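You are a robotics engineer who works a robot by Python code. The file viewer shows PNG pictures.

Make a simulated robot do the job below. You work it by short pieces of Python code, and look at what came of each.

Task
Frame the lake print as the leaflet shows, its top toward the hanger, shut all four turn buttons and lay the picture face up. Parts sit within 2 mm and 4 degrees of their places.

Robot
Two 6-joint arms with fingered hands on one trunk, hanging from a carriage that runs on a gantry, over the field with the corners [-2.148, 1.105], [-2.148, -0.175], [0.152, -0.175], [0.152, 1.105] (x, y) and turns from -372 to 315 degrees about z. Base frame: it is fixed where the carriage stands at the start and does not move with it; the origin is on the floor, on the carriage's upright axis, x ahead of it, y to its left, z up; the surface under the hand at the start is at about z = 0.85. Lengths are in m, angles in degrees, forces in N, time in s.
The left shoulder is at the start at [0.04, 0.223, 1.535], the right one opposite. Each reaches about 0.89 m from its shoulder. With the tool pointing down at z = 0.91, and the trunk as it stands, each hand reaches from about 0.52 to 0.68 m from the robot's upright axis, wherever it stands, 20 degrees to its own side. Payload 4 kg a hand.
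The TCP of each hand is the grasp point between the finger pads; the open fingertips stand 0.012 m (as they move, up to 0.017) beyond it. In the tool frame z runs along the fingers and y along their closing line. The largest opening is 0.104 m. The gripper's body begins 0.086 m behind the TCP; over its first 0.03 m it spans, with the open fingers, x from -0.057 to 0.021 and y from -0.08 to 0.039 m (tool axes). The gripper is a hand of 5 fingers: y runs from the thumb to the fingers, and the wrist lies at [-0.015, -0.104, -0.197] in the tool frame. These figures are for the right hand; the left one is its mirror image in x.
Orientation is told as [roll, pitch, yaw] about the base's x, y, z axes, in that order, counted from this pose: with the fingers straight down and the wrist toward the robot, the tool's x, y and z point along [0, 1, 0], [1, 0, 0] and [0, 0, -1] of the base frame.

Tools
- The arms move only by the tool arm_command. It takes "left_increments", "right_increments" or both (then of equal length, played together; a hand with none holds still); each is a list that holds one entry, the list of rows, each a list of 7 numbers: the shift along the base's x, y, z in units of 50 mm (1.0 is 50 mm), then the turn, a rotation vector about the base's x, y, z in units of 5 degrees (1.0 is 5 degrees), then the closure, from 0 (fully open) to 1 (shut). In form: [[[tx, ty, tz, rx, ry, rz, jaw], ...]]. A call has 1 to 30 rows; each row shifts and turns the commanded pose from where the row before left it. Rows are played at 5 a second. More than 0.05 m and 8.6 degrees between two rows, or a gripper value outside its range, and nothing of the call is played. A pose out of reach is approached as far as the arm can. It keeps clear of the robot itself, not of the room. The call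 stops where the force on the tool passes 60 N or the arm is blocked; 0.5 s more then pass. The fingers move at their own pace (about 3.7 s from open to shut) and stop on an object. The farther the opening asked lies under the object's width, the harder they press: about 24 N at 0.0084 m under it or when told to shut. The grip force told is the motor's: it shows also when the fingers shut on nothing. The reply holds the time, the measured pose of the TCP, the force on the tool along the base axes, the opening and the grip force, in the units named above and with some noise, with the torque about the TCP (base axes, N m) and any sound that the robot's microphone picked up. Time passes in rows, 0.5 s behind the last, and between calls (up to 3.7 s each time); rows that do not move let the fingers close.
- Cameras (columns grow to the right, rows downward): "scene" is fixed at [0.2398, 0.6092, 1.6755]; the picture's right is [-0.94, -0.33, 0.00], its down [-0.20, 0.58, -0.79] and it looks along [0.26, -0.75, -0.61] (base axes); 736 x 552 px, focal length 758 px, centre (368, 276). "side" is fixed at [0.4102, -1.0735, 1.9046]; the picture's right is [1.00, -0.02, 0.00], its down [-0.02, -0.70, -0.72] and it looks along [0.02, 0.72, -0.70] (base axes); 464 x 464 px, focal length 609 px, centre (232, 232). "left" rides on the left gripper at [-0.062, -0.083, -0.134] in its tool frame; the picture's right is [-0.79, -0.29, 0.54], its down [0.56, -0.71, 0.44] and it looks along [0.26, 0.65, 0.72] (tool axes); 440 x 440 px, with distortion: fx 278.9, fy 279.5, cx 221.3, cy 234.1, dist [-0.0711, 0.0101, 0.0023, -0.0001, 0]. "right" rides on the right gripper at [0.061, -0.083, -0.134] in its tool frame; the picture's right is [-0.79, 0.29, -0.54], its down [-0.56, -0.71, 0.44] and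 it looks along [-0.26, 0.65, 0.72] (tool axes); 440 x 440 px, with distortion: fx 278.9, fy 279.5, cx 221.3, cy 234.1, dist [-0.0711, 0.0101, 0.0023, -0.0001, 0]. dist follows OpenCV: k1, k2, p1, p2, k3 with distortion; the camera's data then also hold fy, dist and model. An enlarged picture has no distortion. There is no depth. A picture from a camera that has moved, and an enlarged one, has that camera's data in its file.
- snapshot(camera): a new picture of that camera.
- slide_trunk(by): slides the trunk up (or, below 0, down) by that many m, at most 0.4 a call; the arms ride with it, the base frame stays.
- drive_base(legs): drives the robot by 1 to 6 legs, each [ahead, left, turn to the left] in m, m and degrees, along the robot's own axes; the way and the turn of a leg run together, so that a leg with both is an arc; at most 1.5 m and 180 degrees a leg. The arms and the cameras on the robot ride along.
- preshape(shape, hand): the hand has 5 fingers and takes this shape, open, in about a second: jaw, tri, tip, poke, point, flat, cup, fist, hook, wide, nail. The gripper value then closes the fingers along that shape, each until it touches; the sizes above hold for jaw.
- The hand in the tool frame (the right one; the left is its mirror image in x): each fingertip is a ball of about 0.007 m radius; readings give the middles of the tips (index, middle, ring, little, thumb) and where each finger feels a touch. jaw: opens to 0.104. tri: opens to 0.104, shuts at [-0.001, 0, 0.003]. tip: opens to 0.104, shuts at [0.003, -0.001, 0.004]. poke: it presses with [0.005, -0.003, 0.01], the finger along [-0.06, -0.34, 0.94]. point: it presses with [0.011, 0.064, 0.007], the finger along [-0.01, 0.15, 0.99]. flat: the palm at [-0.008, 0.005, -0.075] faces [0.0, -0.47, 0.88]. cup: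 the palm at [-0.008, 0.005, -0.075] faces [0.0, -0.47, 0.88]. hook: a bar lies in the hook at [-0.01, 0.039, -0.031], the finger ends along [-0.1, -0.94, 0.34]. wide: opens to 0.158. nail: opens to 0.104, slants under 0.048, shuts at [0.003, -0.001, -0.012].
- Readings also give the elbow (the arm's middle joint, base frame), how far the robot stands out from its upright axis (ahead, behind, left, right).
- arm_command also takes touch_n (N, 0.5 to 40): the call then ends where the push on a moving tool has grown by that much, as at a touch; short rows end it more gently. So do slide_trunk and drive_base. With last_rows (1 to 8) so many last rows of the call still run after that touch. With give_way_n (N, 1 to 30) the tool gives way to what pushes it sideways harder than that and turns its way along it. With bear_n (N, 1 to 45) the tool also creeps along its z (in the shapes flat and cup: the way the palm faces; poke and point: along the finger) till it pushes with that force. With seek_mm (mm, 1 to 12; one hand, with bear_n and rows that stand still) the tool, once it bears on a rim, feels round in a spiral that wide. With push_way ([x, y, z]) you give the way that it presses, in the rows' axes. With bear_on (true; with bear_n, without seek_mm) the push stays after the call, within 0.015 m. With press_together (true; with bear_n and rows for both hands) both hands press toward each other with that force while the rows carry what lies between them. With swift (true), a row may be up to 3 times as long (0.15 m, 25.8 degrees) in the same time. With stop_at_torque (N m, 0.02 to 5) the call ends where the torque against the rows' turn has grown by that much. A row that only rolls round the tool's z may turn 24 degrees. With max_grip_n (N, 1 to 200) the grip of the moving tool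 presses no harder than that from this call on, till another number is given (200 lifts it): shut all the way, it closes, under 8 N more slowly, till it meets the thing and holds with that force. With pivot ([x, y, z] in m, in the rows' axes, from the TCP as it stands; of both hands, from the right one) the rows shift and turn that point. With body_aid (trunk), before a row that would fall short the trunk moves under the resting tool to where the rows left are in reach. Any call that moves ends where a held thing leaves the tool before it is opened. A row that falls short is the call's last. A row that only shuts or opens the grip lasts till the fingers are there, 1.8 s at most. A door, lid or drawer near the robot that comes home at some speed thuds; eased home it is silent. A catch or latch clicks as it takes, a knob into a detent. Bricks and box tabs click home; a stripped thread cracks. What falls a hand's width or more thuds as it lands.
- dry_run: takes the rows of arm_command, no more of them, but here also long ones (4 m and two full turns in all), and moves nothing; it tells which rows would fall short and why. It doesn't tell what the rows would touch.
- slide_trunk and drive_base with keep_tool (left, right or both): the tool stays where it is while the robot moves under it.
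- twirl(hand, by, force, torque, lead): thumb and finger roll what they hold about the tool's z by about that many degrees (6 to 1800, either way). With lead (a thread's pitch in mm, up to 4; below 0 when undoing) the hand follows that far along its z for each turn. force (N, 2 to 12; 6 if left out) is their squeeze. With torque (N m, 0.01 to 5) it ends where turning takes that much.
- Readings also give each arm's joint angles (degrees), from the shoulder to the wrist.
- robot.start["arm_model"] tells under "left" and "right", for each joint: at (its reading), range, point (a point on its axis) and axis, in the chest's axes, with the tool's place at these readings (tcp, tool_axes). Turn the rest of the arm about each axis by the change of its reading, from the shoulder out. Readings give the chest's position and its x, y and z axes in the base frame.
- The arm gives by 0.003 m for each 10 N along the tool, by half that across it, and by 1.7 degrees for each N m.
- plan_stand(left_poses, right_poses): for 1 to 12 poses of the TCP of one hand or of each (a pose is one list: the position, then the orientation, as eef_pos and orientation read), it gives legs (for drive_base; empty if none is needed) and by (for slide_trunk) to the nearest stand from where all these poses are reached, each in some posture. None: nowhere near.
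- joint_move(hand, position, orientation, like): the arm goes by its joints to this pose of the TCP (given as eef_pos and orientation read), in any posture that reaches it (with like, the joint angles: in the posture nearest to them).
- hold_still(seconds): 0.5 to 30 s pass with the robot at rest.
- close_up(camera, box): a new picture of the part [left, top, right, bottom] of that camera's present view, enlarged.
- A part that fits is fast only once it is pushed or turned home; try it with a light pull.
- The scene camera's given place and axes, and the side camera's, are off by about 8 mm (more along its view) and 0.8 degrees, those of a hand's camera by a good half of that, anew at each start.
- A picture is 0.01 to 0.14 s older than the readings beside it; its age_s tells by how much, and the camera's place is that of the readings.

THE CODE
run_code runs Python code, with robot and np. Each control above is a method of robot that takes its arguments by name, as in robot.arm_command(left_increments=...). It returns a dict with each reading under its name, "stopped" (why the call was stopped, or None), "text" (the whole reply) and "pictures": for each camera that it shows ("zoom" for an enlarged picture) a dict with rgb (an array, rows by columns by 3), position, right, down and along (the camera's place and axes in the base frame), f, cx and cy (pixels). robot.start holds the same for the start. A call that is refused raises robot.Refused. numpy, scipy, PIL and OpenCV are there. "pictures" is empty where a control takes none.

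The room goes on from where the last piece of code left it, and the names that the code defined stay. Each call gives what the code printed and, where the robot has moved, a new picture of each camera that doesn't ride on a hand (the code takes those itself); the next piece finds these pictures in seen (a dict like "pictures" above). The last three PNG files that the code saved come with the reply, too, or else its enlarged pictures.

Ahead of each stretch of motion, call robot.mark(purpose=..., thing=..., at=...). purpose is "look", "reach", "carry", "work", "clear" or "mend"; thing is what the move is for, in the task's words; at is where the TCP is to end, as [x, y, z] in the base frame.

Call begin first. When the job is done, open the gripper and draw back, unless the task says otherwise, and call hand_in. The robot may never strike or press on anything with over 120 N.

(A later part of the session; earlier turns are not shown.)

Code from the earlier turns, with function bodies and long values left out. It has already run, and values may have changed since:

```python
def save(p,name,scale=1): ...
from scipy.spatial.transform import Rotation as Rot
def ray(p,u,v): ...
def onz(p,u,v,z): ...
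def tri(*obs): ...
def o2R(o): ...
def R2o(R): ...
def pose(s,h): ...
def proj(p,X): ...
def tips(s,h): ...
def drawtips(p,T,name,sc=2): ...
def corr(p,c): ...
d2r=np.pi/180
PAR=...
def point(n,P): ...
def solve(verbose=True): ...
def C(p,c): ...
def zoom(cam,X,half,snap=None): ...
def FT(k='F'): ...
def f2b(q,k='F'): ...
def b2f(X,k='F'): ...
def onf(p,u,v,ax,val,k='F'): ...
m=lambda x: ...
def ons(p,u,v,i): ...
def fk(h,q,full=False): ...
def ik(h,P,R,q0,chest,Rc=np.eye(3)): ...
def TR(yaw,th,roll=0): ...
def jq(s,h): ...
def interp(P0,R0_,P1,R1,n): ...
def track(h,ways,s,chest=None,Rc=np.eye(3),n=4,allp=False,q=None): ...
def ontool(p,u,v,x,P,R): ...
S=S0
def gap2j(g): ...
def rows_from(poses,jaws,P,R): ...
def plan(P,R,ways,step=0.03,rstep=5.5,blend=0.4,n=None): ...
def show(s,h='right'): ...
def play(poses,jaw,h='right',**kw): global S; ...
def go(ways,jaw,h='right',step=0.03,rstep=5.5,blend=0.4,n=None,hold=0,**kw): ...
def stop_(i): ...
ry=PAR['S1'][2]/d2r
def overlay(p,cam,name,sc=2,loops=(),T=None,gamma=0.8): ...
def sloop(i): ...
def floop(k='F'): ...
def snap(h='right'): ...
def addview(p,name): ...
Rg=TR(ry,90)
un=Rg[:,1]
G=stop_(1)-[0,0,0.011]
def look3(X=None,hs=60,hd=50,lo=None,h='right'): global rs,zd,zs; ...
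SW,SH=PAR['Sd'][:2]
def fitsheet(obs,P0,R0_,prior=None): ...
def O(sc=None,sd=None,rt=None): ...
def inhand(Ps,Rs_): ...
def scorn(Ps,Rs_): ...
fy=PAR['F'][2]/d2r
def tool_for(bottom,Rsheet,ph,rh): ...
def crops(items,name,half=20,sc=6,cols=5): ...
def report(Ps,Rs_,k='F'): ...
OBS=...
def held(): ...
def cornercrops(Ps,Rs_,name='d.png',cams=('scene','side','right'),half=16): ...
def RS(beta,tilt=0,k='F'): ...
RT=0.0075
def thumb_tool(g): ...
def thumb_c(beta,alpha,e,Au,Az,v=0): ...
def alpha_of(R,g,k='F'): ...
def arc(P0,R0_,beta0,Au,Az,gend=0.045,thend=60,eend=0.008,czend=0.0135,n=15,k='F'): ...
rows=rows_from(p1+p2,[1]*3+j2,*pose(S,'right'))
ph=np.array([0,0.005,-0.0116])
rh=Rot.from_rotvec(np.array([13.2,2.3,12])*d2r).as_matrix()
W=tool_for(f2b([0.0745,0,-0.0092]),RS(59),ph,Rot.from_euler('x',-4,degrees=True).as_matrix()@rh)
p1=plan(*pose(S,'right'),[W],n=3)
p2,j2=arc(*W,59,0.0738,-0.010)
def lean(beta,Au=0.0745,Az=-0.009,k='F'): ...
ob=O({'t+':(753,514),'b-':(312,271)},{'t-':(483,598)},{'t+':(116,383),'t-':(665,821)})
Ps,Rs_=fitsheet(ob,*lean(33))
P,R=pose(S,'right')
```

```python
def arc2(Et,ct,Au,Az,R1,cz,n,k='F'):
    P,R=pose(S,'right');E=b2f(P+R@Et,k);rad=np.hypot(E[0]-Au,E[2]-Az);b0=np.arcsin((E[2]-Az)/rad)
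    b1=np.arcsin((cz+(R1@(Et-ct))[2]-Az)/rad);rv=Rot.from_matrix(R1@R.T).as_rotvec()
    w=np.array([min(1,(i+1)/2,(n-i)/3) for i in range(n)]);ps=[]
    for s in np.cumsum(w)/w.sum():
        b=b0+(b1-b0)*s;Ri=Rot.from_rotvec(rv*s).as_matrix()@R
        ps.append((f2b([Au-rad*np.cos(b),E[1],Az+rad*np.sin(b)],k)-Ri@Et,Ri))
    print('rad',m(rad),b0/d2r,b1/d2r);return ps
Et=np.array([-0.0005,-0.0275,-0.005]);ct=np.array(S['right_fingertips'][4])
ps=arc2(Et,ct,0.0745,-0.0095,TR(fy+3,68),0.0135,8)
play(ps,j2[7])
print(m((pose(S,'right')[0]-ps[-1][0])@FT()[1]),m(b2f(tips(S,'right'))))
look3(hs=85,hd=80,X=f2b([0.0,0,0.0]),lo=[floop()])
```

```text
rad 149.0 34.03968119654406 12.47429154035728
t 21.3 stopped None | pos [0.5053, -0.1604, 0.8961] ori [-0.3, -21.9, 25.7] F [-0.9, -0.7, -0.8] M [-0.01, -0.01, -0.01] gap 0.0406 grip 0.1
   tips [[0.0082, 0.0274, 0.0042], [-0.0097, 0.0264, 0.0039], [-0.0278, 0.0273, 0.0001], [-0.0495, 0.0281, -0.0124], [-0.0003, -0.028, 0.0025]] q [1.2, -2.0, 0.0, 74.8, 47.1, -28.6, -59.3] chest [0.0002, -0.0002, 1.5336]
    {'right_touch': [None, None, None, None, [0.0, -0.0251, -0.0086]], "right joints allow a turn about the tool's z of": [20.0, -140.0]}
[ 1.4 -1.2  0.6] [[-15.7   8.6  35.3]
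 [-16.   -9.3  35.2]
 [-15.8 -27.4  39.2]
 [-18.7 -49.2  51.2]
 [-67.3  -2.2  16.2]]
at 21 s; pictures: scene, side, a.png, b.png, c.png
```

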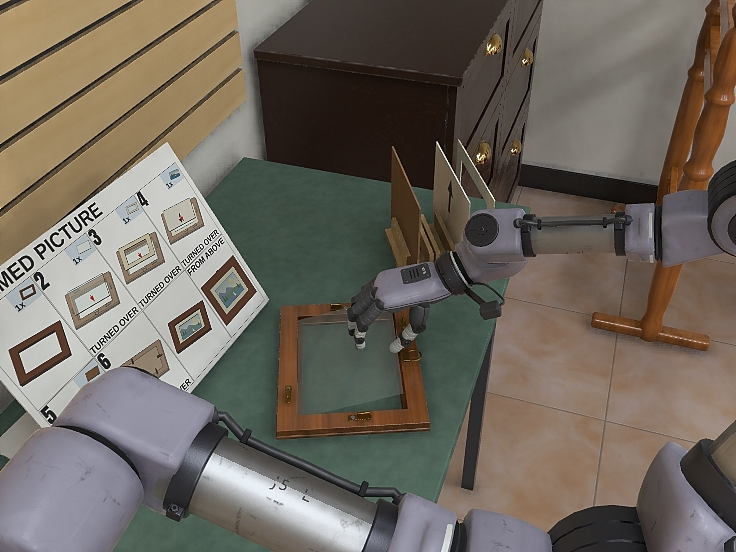

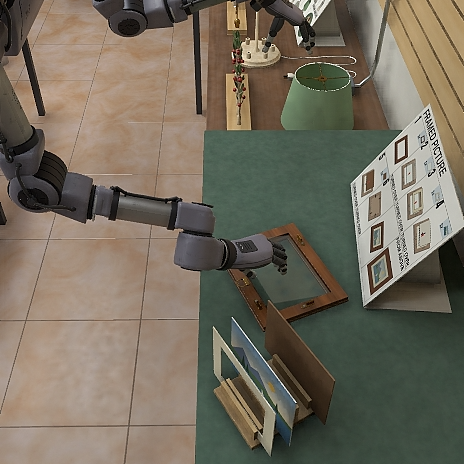

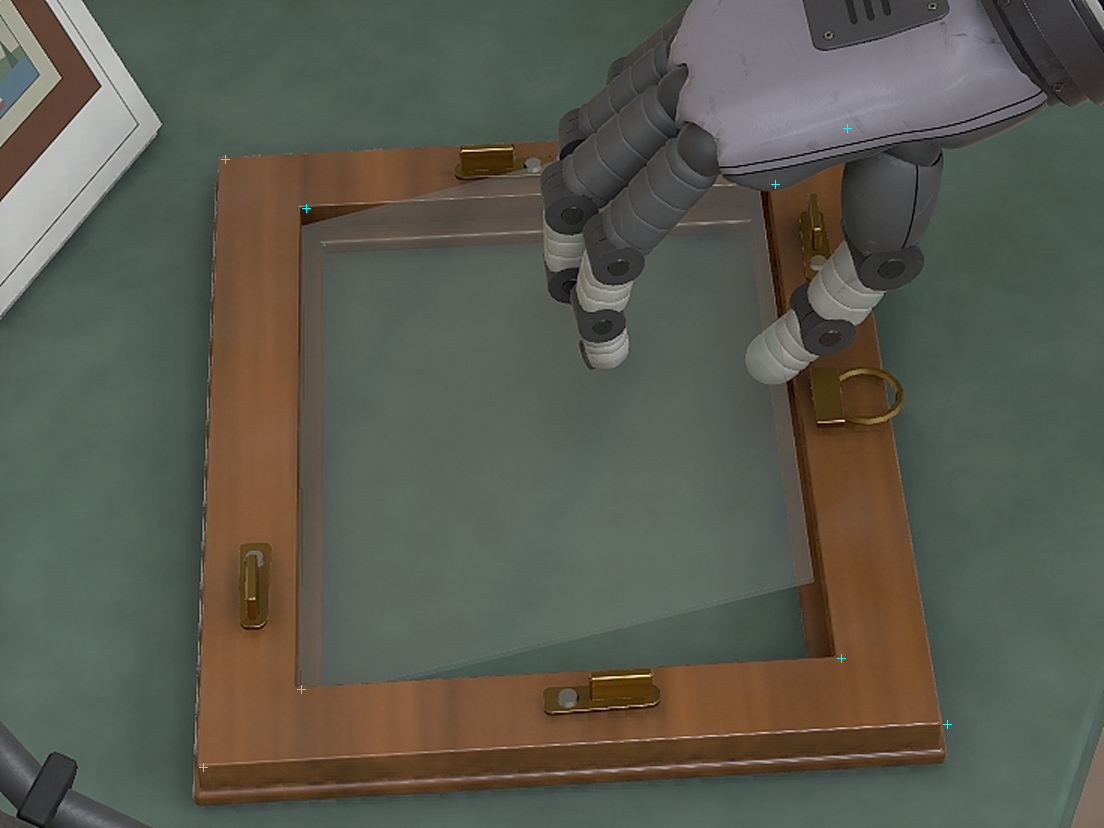

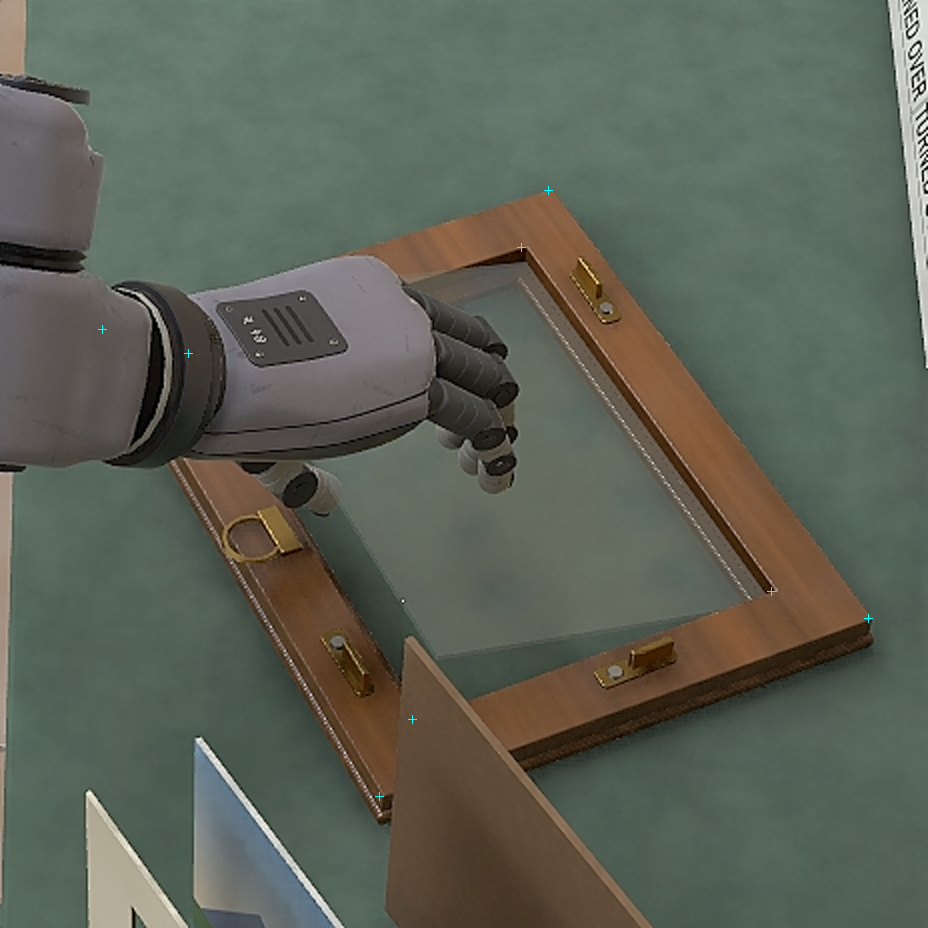

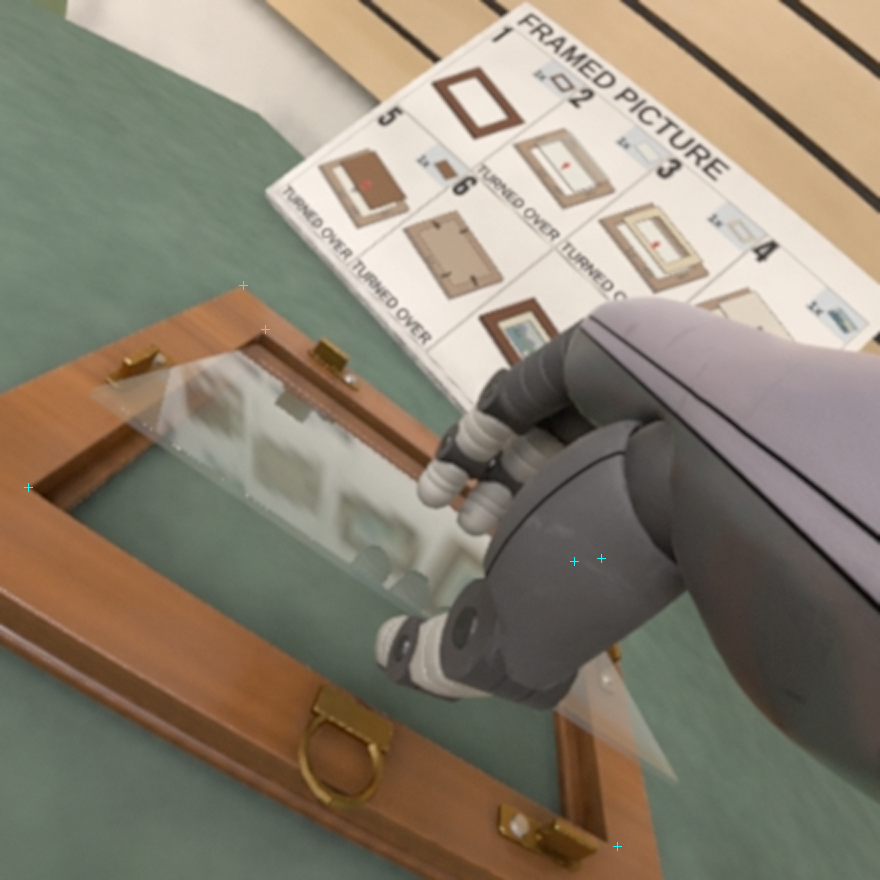

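```python
P,R=pose(S,'right');RF=FT()[1]
e=P+RF@[-0.020,0,-0.0035]
robot.mark(purpose='clear',thing='glass pane',at=list(e))
go([(P+RF@[-0.005,0,-0.0035],R),(e,R)],j2[7],n=7,step=0.004)
print(m(b2f(tips(S,'right'))))
look3(hs=85,hd=80,X=f2b([0.0,0,0.0]),lo=[floop()])
```

```text
t 23.2 stopped None | pos [0.4864, -0.1693, 0.8935] ori [-0.4, -21.8, 25.7] F [0.6, 1.2, 0.2] M [-0.03, -0.05, 0.02] gap 0.0401 grip 0.0
   tips [[0.0082, 0.0274, 0.0042], [-0.0097, 0.0264, 0.0039], [-0.0278, 0.0273, 0.0001], [-0.0495, 0.0281, -0.0124], [-0.0003, -0.028, 0.0025]] q [-1.9, -1.0, 0.0, 77.6, 48.6, -28.7, -60.0] chest [0.0003, -0.0002, 1.5336]
    {"right joints allow a turn about the tool's z of": [20.0, -140.0]}
[[-36.6   7.9  32.6]
 [-36.8 -10.1  32.6]
 [-36.6 -28.1  36.6]
 [-39.6 -49.9  48.6]
 [-88.2  -3.   13.7]]
at 23 s; pictures: scene, side, a.png, b.png, c.png
```

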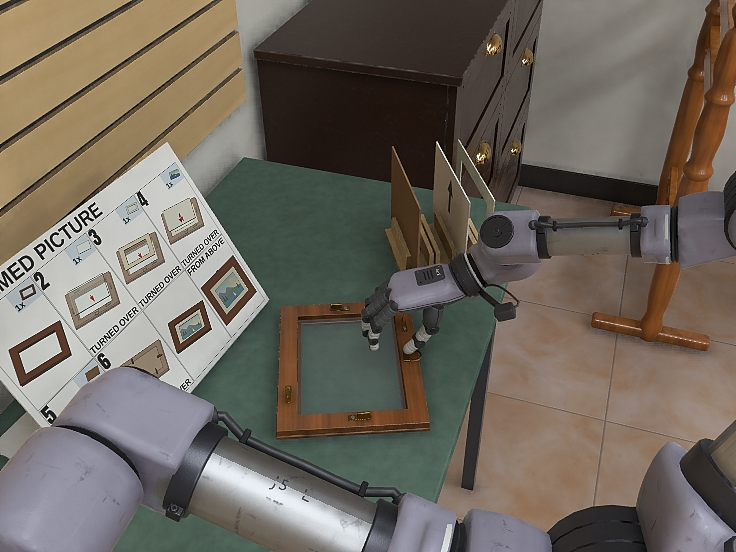

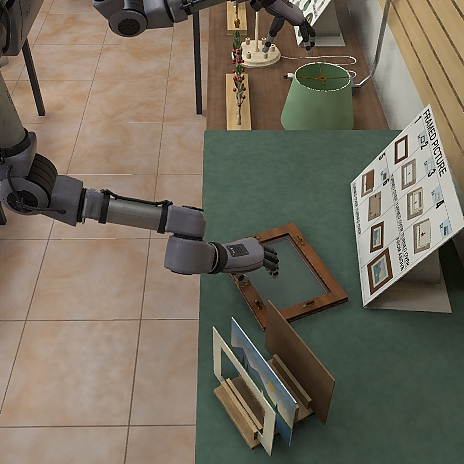

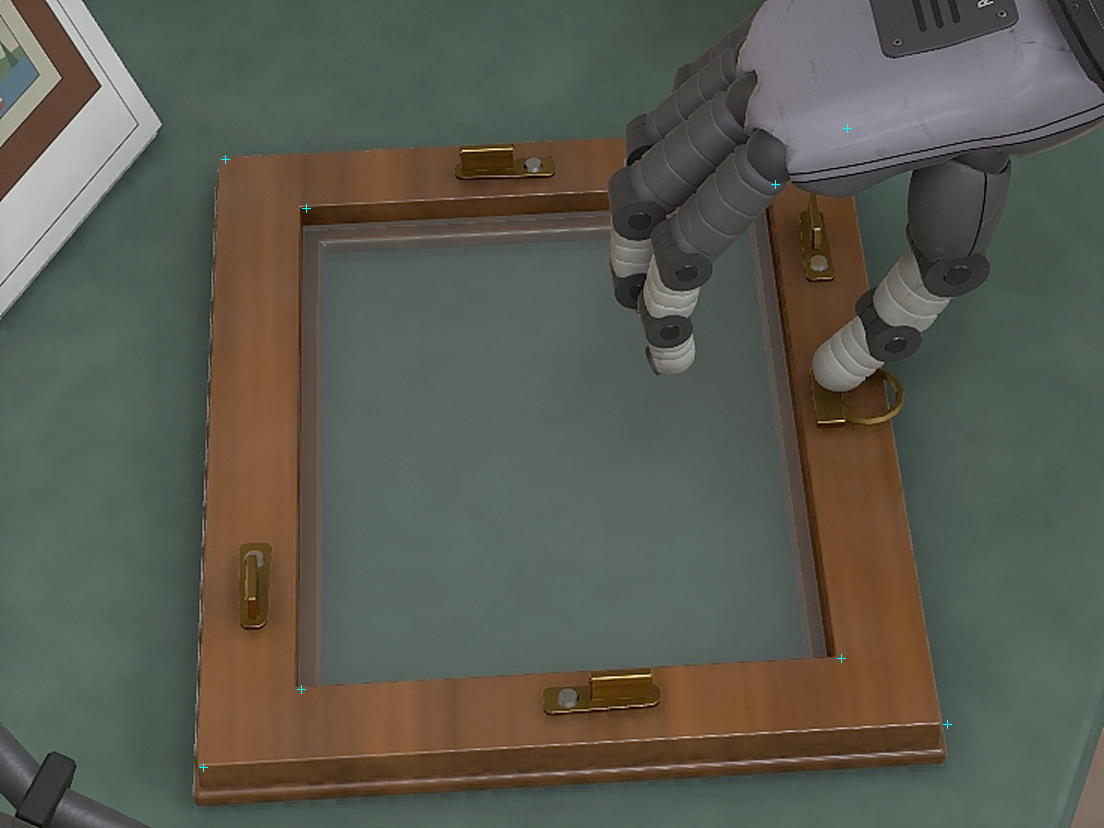

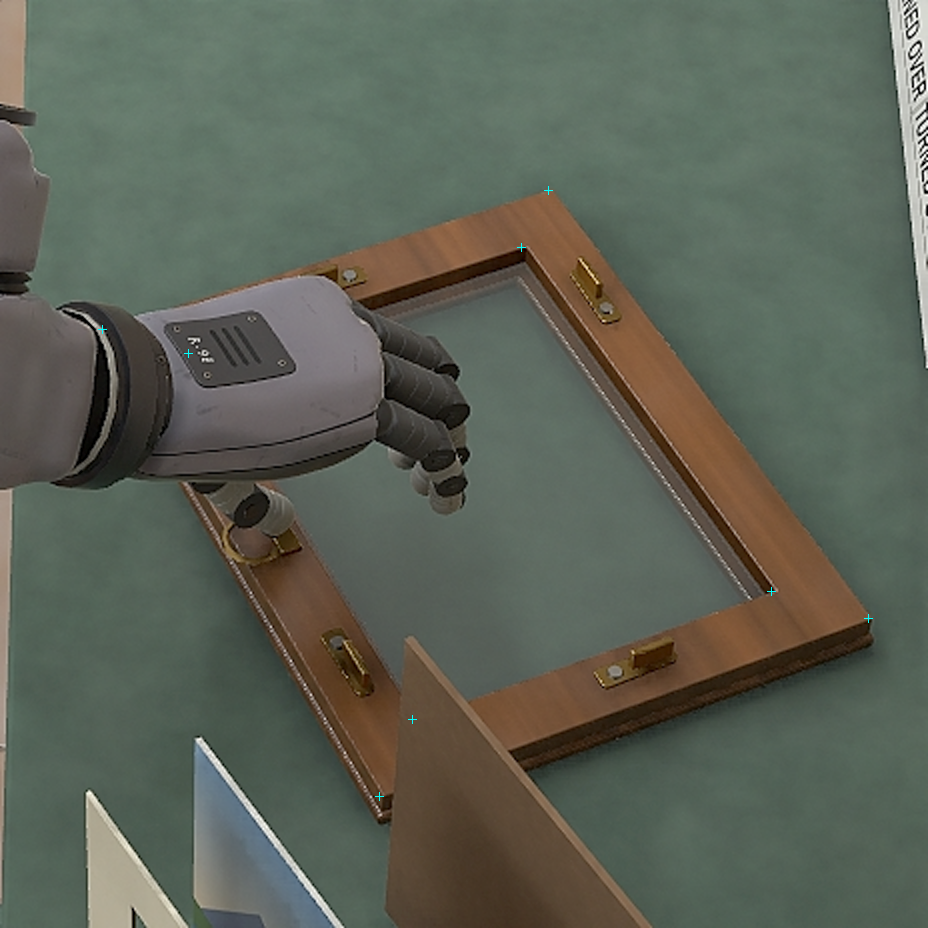

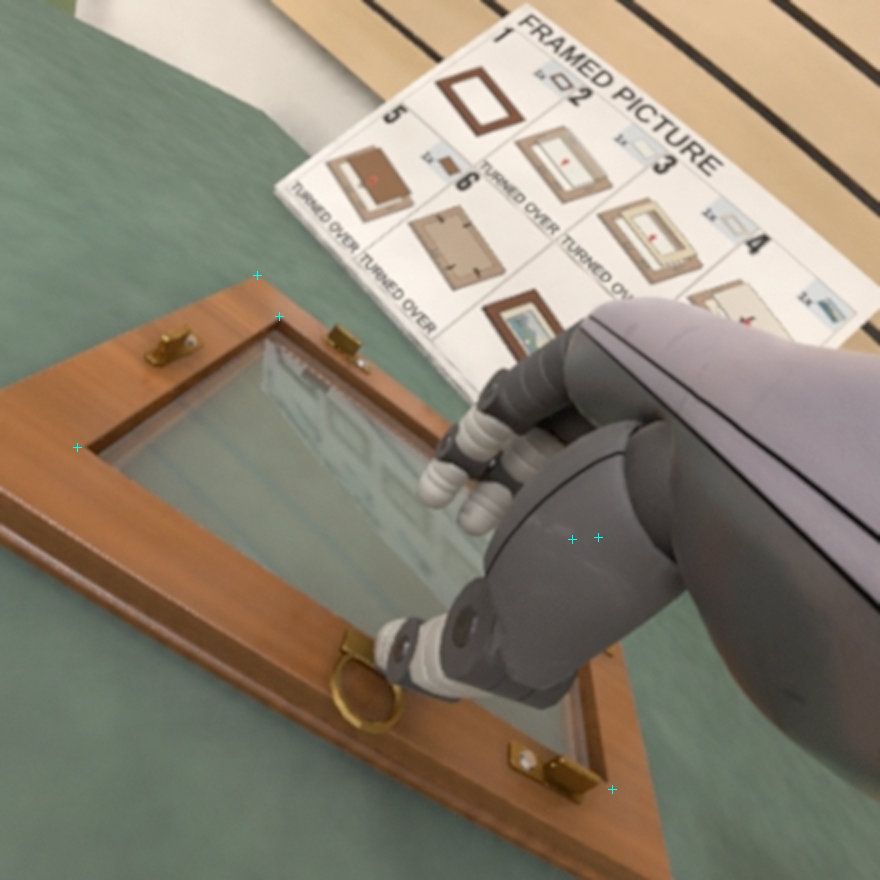

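```python
PAR['G']=PAR['F'].copy();addview(rs,'v3')
new=O({'Go+-':(220,158),'Gi+-':(301,207),'Gi++':(296,687),'Go++':(197,766),'Gi-+':(835,657),'Go-+':(941,723)},{'Go++':(551,191),'Gi++':(526,247),'Gi+-':(776,592),'Go+-':(872,619)},{'Go++':(261,276),'Gi++':(282,317),'Gi-+':(86,446),'Gi--':(606,783)})
crops([(n+c[:2],p,u,v) for n,c,p,u,v in new],'c.png',half=12,sc=7,cols=7)
OBS+=new;solve()
```

```text
tip right right 4 [ 0.3768 -1.9183]
cost 51.53363526980078 n 168
scene [-0.0028  0.0035  0.0097 -0.0153 -0.0044  0.0101] +- [0.0021 0.0025 0.0024 0.0019 0.0017 0.0011]
side [ 0.004   0.0005 -0.0056 -0.004  -0.0005 -0.0094] +- [0.0019 0.002  0.0022 0.0013 0.0016 0.0014]
right [ 0.0019  0.0036 -0.0068 -0.0042 -0.0026 -0.0023] +- [0.0008 0.0007 0.0009 0.002  0.002  0.0017]
left [-0.0032 -0.0022  0.0011  0.0017 -0.002   0.0006] +- [0.0015 0.0016 0.0019 0.0073 0.0069 0.0069]
F [ 0.5441 -0.1429  0.4025] +- [0.0005 0.0005 0.0014]
Fd [0.8671 0.2074 0.2584 0.1536 0.2051] +- [0.0012 0.0005 0.0006 0.0004 0.0005]
Sd [0.2023 0.1518 0.863 ] +- [0.0005 0.0005 0.0013]
tipz [-0.0006] +- [0.0012]
S0 [ 0.5508 -0.4365  0.5439  0.0032] +- [0.0006 0.0005 0.0026 0.0033]
S1 [ 0.5172 -0.457   0.5455  0.0001] +- [0.0006 0.0005 0.0026 0.0034]
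S2 [ 0.4828 -0.4776  0.5442 -0.0015] +- [0.0005 0.0005 0.0023 0.0029]
S3 [ 0.4483 -0.4985  0.5446 -0.0149] +- [0.0005 0.0005 0.0025 0.003 ]
v1 [-0.0004  0.0002  0.0002 -0.0003 -0.0005  0.0009] +- [0.0003 0.0003 0.0004 0.0013 0.0013 0.0014]
v0 [ 0.0002 -0.0002 -0.0001  0.0004 -0.0005 -0.0003] +- [0.0004 0.0003 0.0004 0.0013 0.0013 0.0014]
v2 [ 0.0001 -0.      0.     -0.      0.0007 -0.0001] +- [0.0004 0.0004 0.0004 0.0015 0.0015 0.0016]
G [ 0.5459 -0.1429  0.4022] +- [0.0005 0.0006 0.0017]
v3 [ 0.0001 -0.     -0.0003 -0.0001 -0.     -0.0008] +- [0.0004 0.0004 0.0004 0.0015 0.0016 0.0016]
at 23 s; pictures: c.png
```

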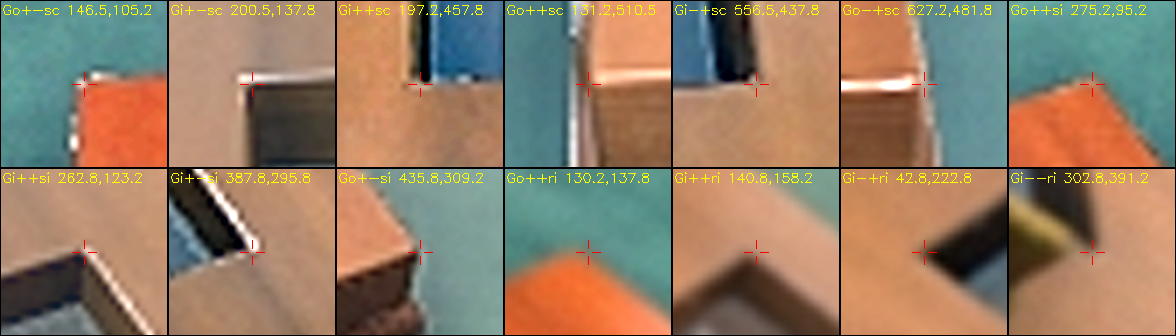

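```python
PAR0={k:v.copy() for k,v in PAR.items()};PAR['F']=PAR['G'].copy();fy=PAR['F'][2]/d2r
SW,SH=PAR['Sd'][:2];CORN={'t+':[SW/2,0,0],'t-':[-SW/2,0,0],'b+':[SW/2,0,SH],'b-':[-SW/2,0,SH]}
def to_sheet(i,name,gap,depth=0.011,shift=0.001):
    global G
    P,R=pose(S,'right');T=stop_(i);G=T-[0,0,depth]
    robot.mark(purpose='reach',thing=name,at=list(G))
    w1=np.array([P[0]+(T[0]-P[0])*0.25,-0.24,1.035]);w2=(w1*0.35+T*0.65);w2[2]=1.06
    go([(w1,interp(P,R,T,Rg,5)[2][1]),(w2,Rg),(T+[0,0,0.022]-shift*un,Rg)],gap2j(gap),step=0.035,blend=0.7)
    go([(G-shift*un,Rg)],gap2j(gap),n=5,touch_n=4)
    print(m((pose(S,'right')[0]-G)@Rg))
to_sheet(3,'mat',0.012)
look3(lo=[sloop(i) for i in (0,2,3)])
```

```text
t 26.5 stopped None | pos [0.4461, -0.5014, 1.0376] ori [0.5, 0.1, 31.6] F [-0.2, 0.3, -0.3] M [0.03, 0.02, -0.02] gap 0.0114 grip 0.0
   tips [[0.0064, 0.0132, 0.003], [-0.0102, 0.0128, 0.0043], [-0.0264, 0.0137, 0.0001], [-0.046, 0.015, -0.0119], [-0.0002, -0.0143, 0.003]] q [-1.3, 47.4, 0.0, 86.4, 71.6, -57.1, -42.0] chest [0.0003, -0.0002, 1.5336]
    {"right joints allow a turn about the tool's z of": [220.0, -80.0]}
t 28.4 stopped None | pos [0.446, -0.4994, 1.0026] ori [0.2, 0.1, 31.5] F [0.0, -0.5, -0.1] M [-0.02, 0.03, -0.01] gap 0.0114 grip 0.0
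   tips [[0.0064, 0.0132, 0.003], [-0.0102, 0.0128, 0.0043], [-0.0264, 0.0137, 0.0001], [-0.046, 0.015, -0.0119], [-0.0002, -0.0143, 0.003]] q [0.6, 42.7, 0.0, 80.9, 69.2, -56.3, -46.9] chest [0.0003, -0.0001, 1.5336]
    {"right joints allow a turn about the tool's z of": [200.0, -60.0]}
[ 0.4 -0.1  1.2]
at 28 s; pictures: scene, side, a.png, b.png, c.png
```

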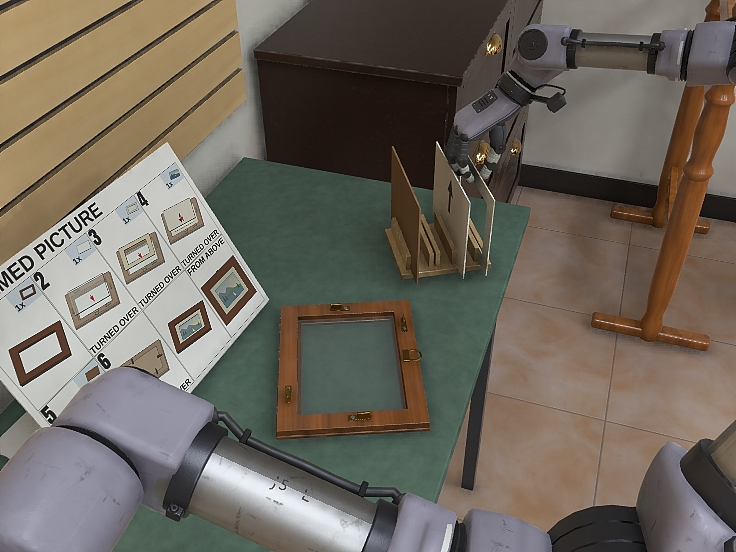

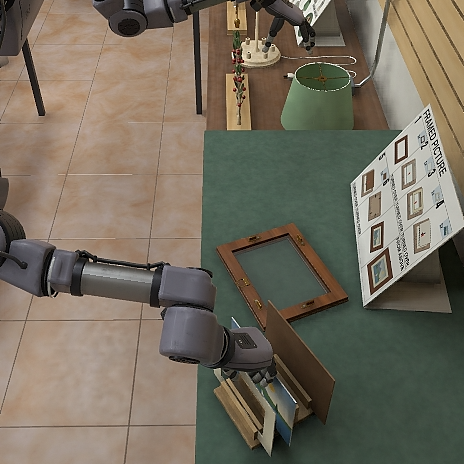

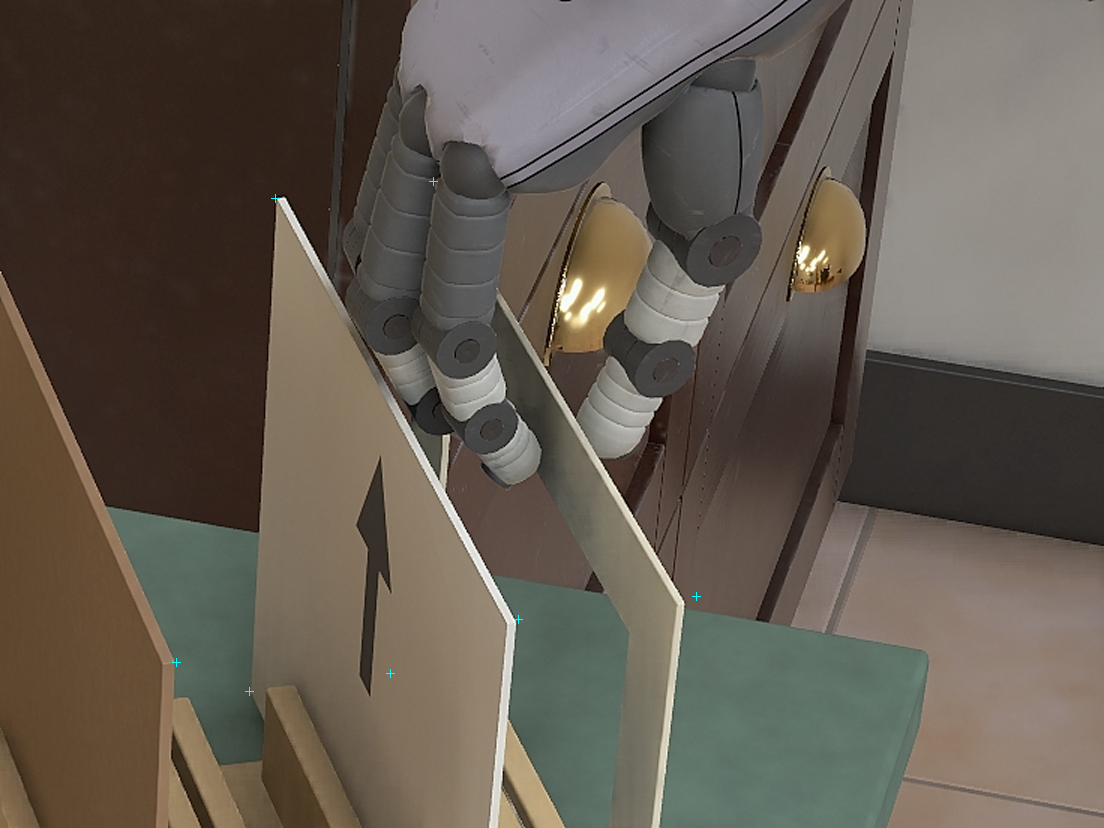

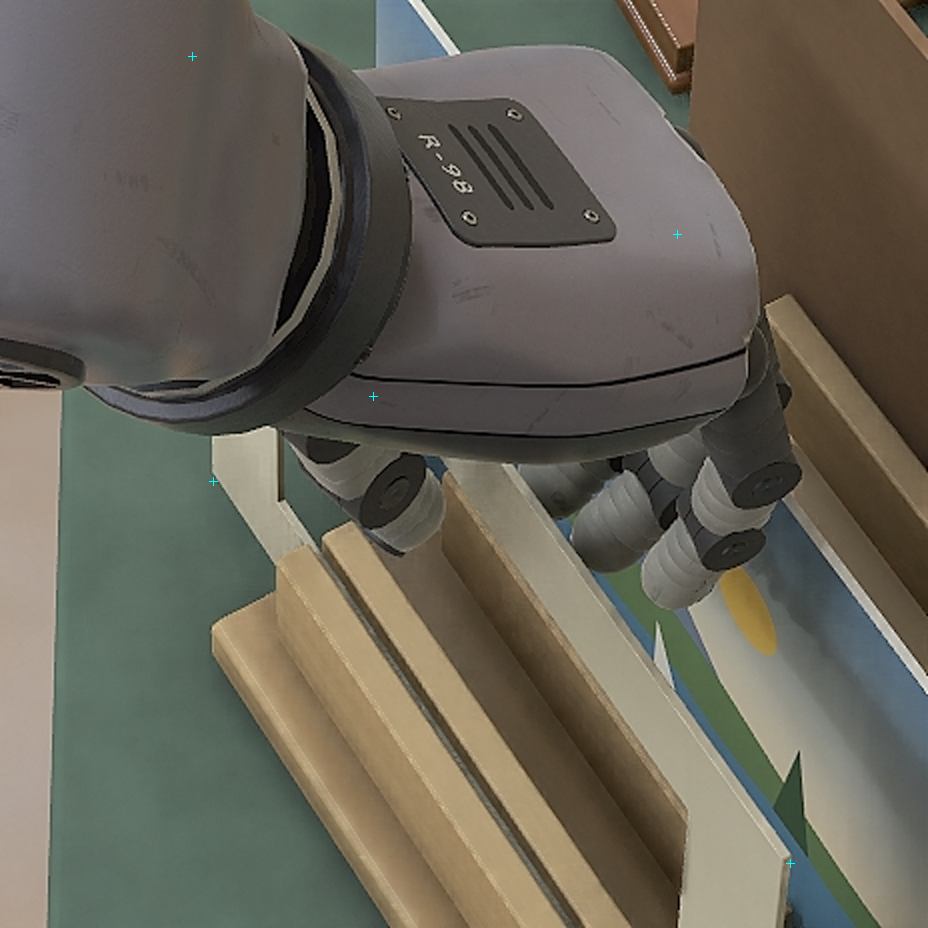

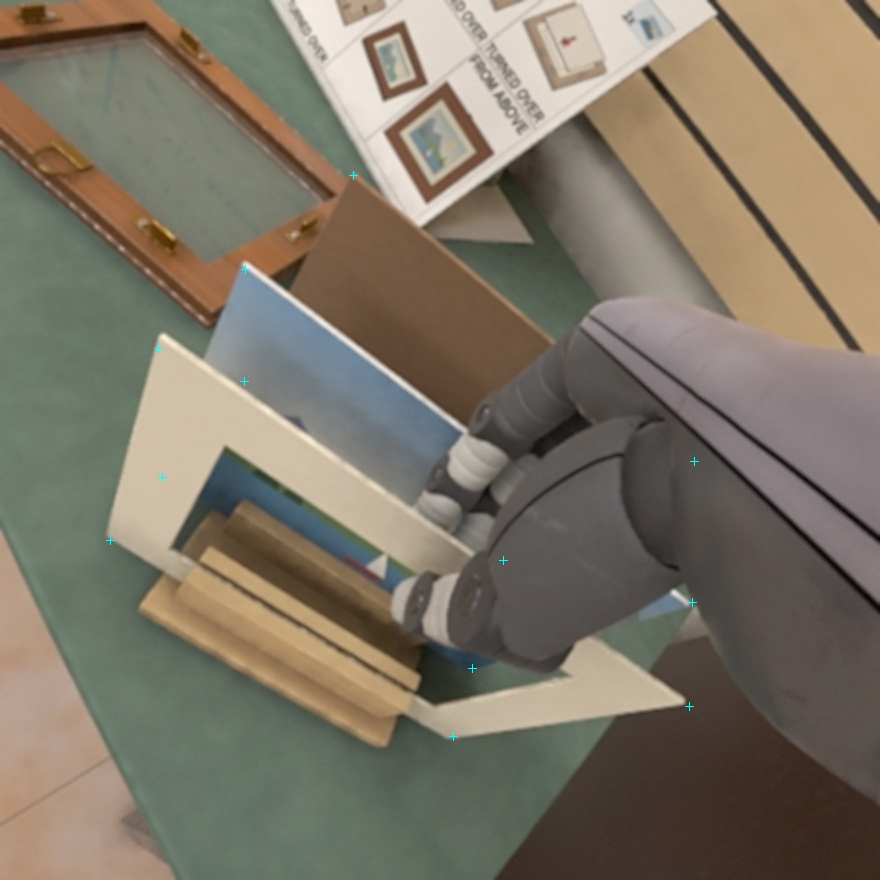

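```python
Rg=TR(ry-0.6,90)
P,R=pose(S,'right');G=P+0.0012*un
go([(G,Rg)],1.0,n=2,hold=3,max_grip_n=7)
```

```text
t 29.8 stopped None | pos [0.4453, -0.497, 1.0027] ori [-0.5, 0.0, 30.4] F [0.4, -0.1, 0.3] M [-0.05, 0.04, 0.08] gap 0.0 grip 7.3
   tips [[0.0055, 0.0067, 0.0046], [-0.0094, 0.0057, 0.0039], [-0.0256, 0.0051, 0.0009], [-0.0436, 0.0048, -0.0125], [0.0003, -0.0068, 0.0027]] q [-0.2, 42.7, 0.0, 82.0, 68.1, -55.0, -45.3] chest [0.0003, -0.0002, 1.5336]
    {'left_mean force': [-0.23, -0.09, -0.24], 'right_mean force': [0.37, -0.22, 0.2], 'right_touch': [[0.0062, 0.0006, 0.0043], [-0.0103, 0.0013, 0.0038], [-0.0258, 0.0, 0.0006], [-0.0439, 0.0002, -0.0095], [0.0001, -0.0022, 0.0032]], "right joints allow a turn about the tool's z of": [200.0, -70.0]}
at 30 s; pictures: scene, side
```

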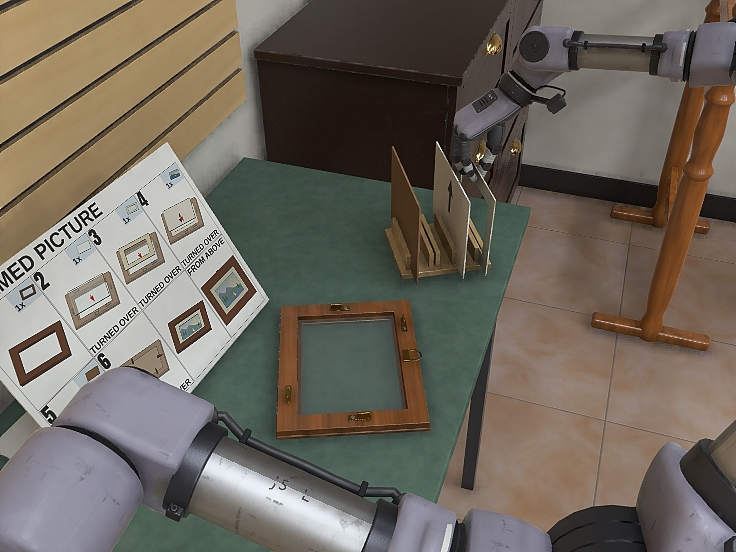

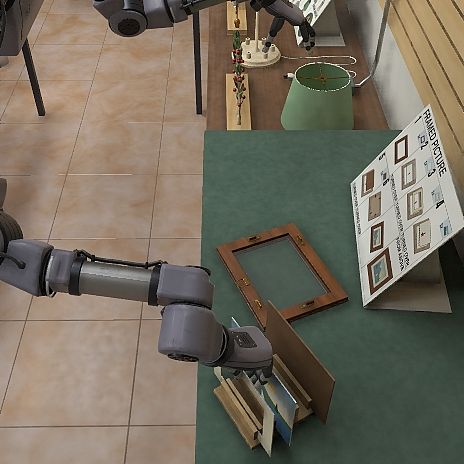

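```python
ph=np.array([0,0.0005,-0.012]);rh=Rot.from_rotvec(np.array([1,0,4.5])*d2r).as_matrix()
def carry(name,frac,zmid,lift=0.175,check=True):
    Pt,Rt=tool_for(f2b([0.066,0.002,0.022]),RS(58,1.0),ph,rh)
    P,R=pose(S,'right');up=P+[0,0,lift]
    mid=interp(up,R,Pt,Rt,20)[int(frac*20)-1];midP=mid[0].copy();midP[2]=zmid
    ps=plan(P,R,[(up,R),(midP,mid[1]),(Pt,Rt)],0.03,5,blend=0.6)
    ps=[(P+[0,0,0.004],R)]+ps
    if check:
        for p,r_ in ps:
            for c in (np.array(scorn(p+r_@ph,r_@rh))[2:]-stop_(0))@Rg:
                u0=(P-stop_(0))@un
                assert not(c[2]>-0.008 and u0+0.025<c[1]<0.02 and c[0]<0.12),c
    robot.mark(purpose='carry',thing=name,at=list(Pt))
    play(ps,1.0)
    look3(hs=85,hd=85,X=f2b([0.03,0,0.03]),lo=[floop(),scorn(*held())])
carry('mat',0.6,1.16)
```

```text
t 35.0 stopped None | pos [0.5386, -0.1458, 1.007] ori [-1.9, -32.8, 28.4] F [-0.3, 0.0, 0.3] M [0.05, -0.01, 0.02] gap 0.0 grip 6.7
   tips [[0.0057, 0.0074, 0.0042], [-0.0094, 0.0057, 0.0039], [-0.0262, 0.0027, -0.0003], [-0.0439, 0.0025, -0.012], [0.0004, -0.0059, 0.0034]] q [-1.4, -2.8, 0.0, 92.3, 47.0, -33.7, -56.2] chest [0.0003, -0.0002, 1.5336]
    {'right_touch': [[0.0076, 0.0038, 0.0037], [-0.0079, 0.0002, 0.0031], [-0.0251, -0.0023, 0.0], None, [-0.001, 0.0007, 0.0036]], "right joints allow a turn about the tool's z of": [20.0, -140.0]}
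at 35 s; pictures: scene, side, a.png, b.png, c.png
```

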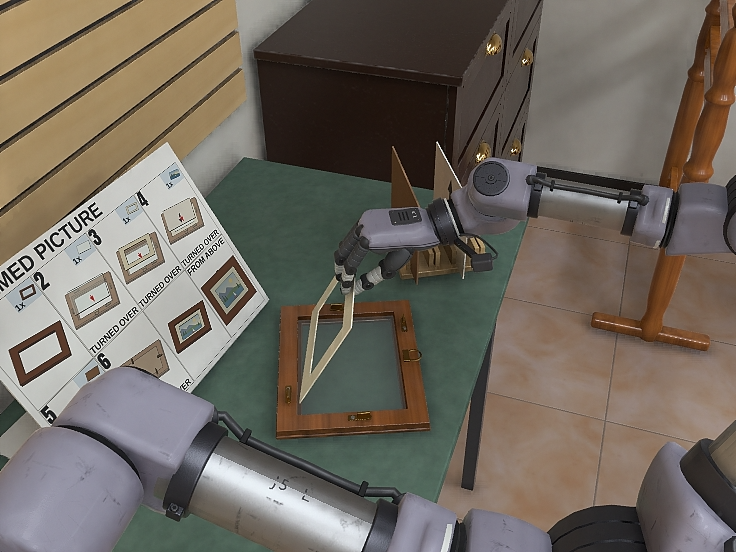

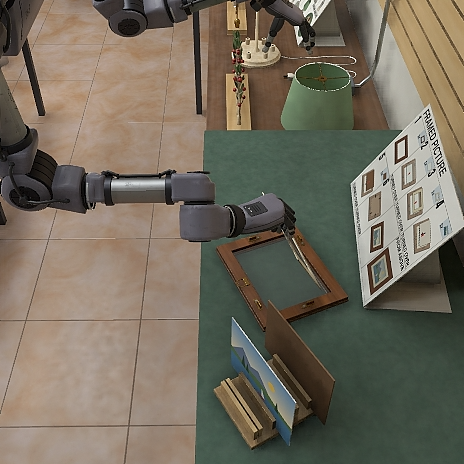

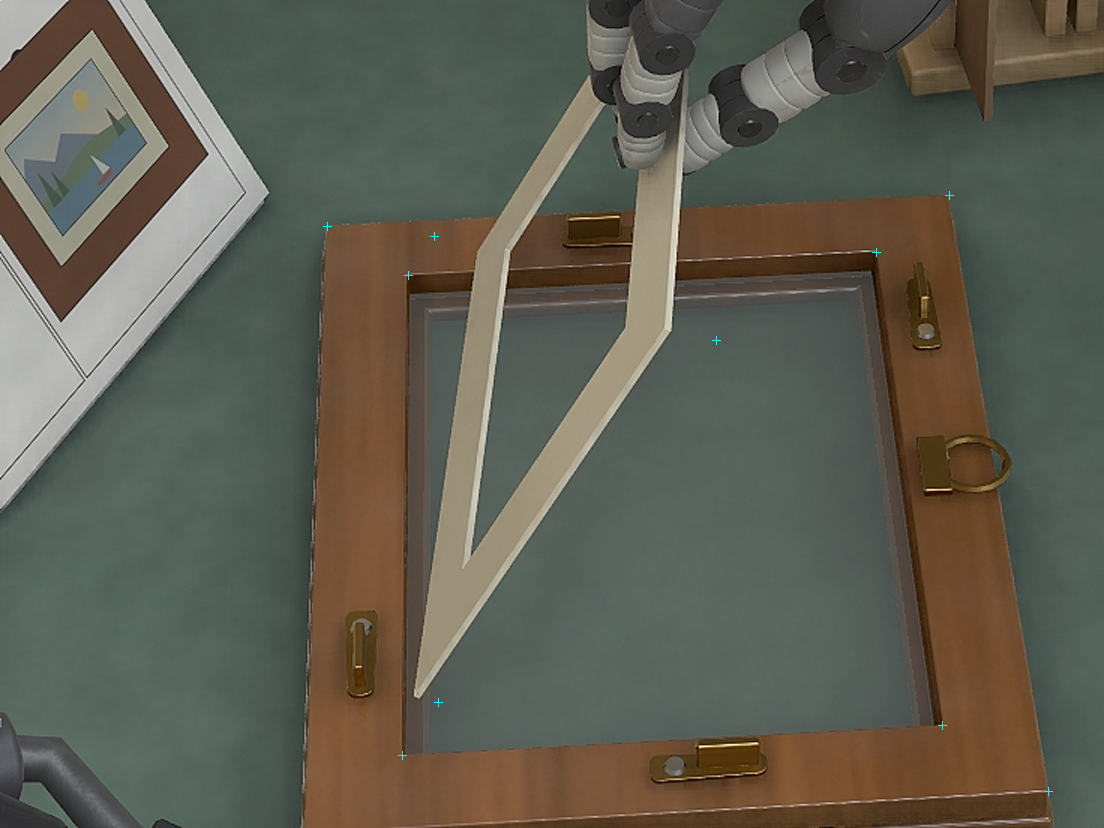

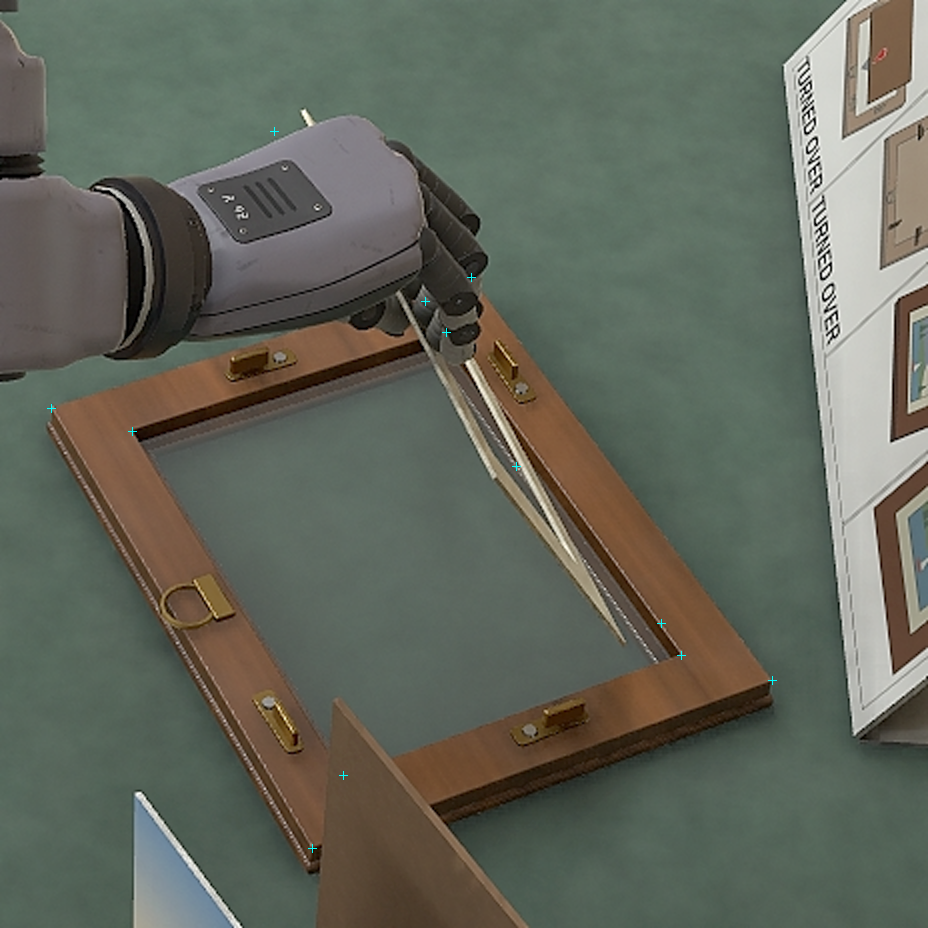

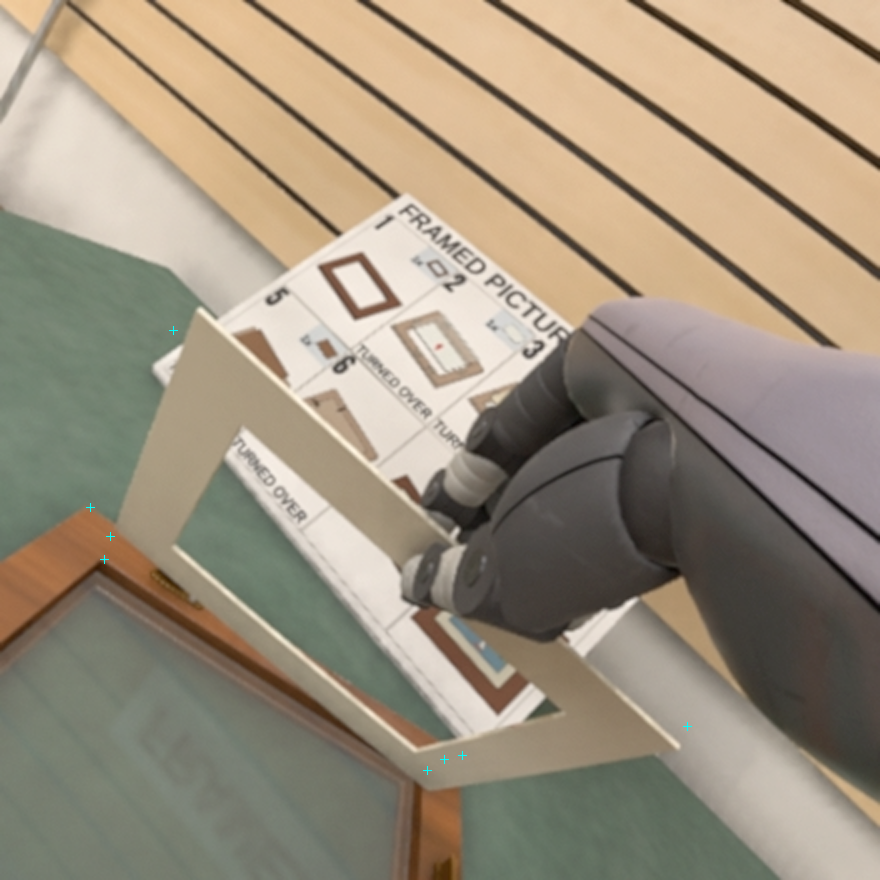

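```python
ob=O({'t+':(668,330),'b+':(418,697),'b-':(480,252)},{'t+':(304,110),'t-':(495,477),'b-':(624,644)},{'t+':(200,309),'t-':(679,747),'b+':(116,527),'b-':(430,790)})
Ps,Rs_=fitsheet(ob,*held());ph,rh=inhand(Ps,Rs_);report(Ps,Rs_)
def RS(beta,tilt=0,k='F'): return FT(k)[1]@Rot.from_euler('x',tilt,degrees=True).as_matrix()@TR(0,beta)
W=tool_for(f2b([0.0715,0.002,0.0035]),RS(59,1.5),ph,rh)
```

```text
res {'t+sc': [-0.3, -0.5], 'b+sc': [-0.4, 1.2], 'b-sc': [0.1, 1.6], 't+si': [-1.4, 0.5], 't-si': [-0.4, -0.8], 'b-si': [0.8, 0.4], 't+ri': [0.2, -0.4], 't-ri': [2.1, 0.1], 'b+ri': [1.0, 0.7], 'b-ri': [0.9, -0.3]}
in hand [  1.5   3.1 -11.4] [ 4.  -0.5 10.8]
corners t+ t- b- b+ [[-2.4, 102.3, 157.3], [-20.7, -98.8, 144.9], [52.5, -97.4, 12.0], [70.9, 103.7, 24.3]] beta 61.1
at 35 s; pictures: none, as the robot has not moved
```

```python
W0=tool_for(f2b([0.070,0.0025,0.007]),RS(59,1.8),ph,rh)
W=tool_for(f2b([0.0715,0.002,0.001]),RS(58,1.8),ph,rh)
go([W0,W],1.0,n=6,step=0.005,rstep=2)
report(*held())
look3(hs=85,hd=85,X=f2b([0.03,0,0.03]),lo=[floop(),scorn(*held())])
cornercrops(*held(),'b.png')
```

```text
t 36.7 stopped None | pos [0.5433, -0.1485, 0.9851] ori [-4.3, -35.8, 35.0] F [0.3, 0.1, -0.3] M [-0.02, -0.02, 0.0] gap 0.0 grip 6.9
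   tips [[0.0057, 0.0074, 0.0042], [-0.0094, 0.0057, 0.0039], [-0.0262, 0.0027, -0.0003], [-0.0439, 0.0025, -0.012], [0.0004, -0.0059, 0.0034]] q [1.1, 1.9, 0.0, 85.3, 66.0, -33.8, -73.5] chest [0.0003, -0.0002, 1.5336]
    {'right_touch': [[0.0064, 0.0028, 0.0045], [-0.0086, 0.0005, 0.0026], [-0.0254, -0.0037, -0.0001], None, [-0.0012, 0.0001, 0.0044]], "right joints allow a turn about the tool's z of": [30.0, -130.0]}
corners t+ t- b- b+ [[-9.4, 98.4, 132.7], [-8.7, -103.8, 125.2], [71.7, -98.7, -3.5], [71.0, 103.5, 4.0]] beta 57.9
at 37 s; pictures: scene, side, a.png, c.png, b.png
```

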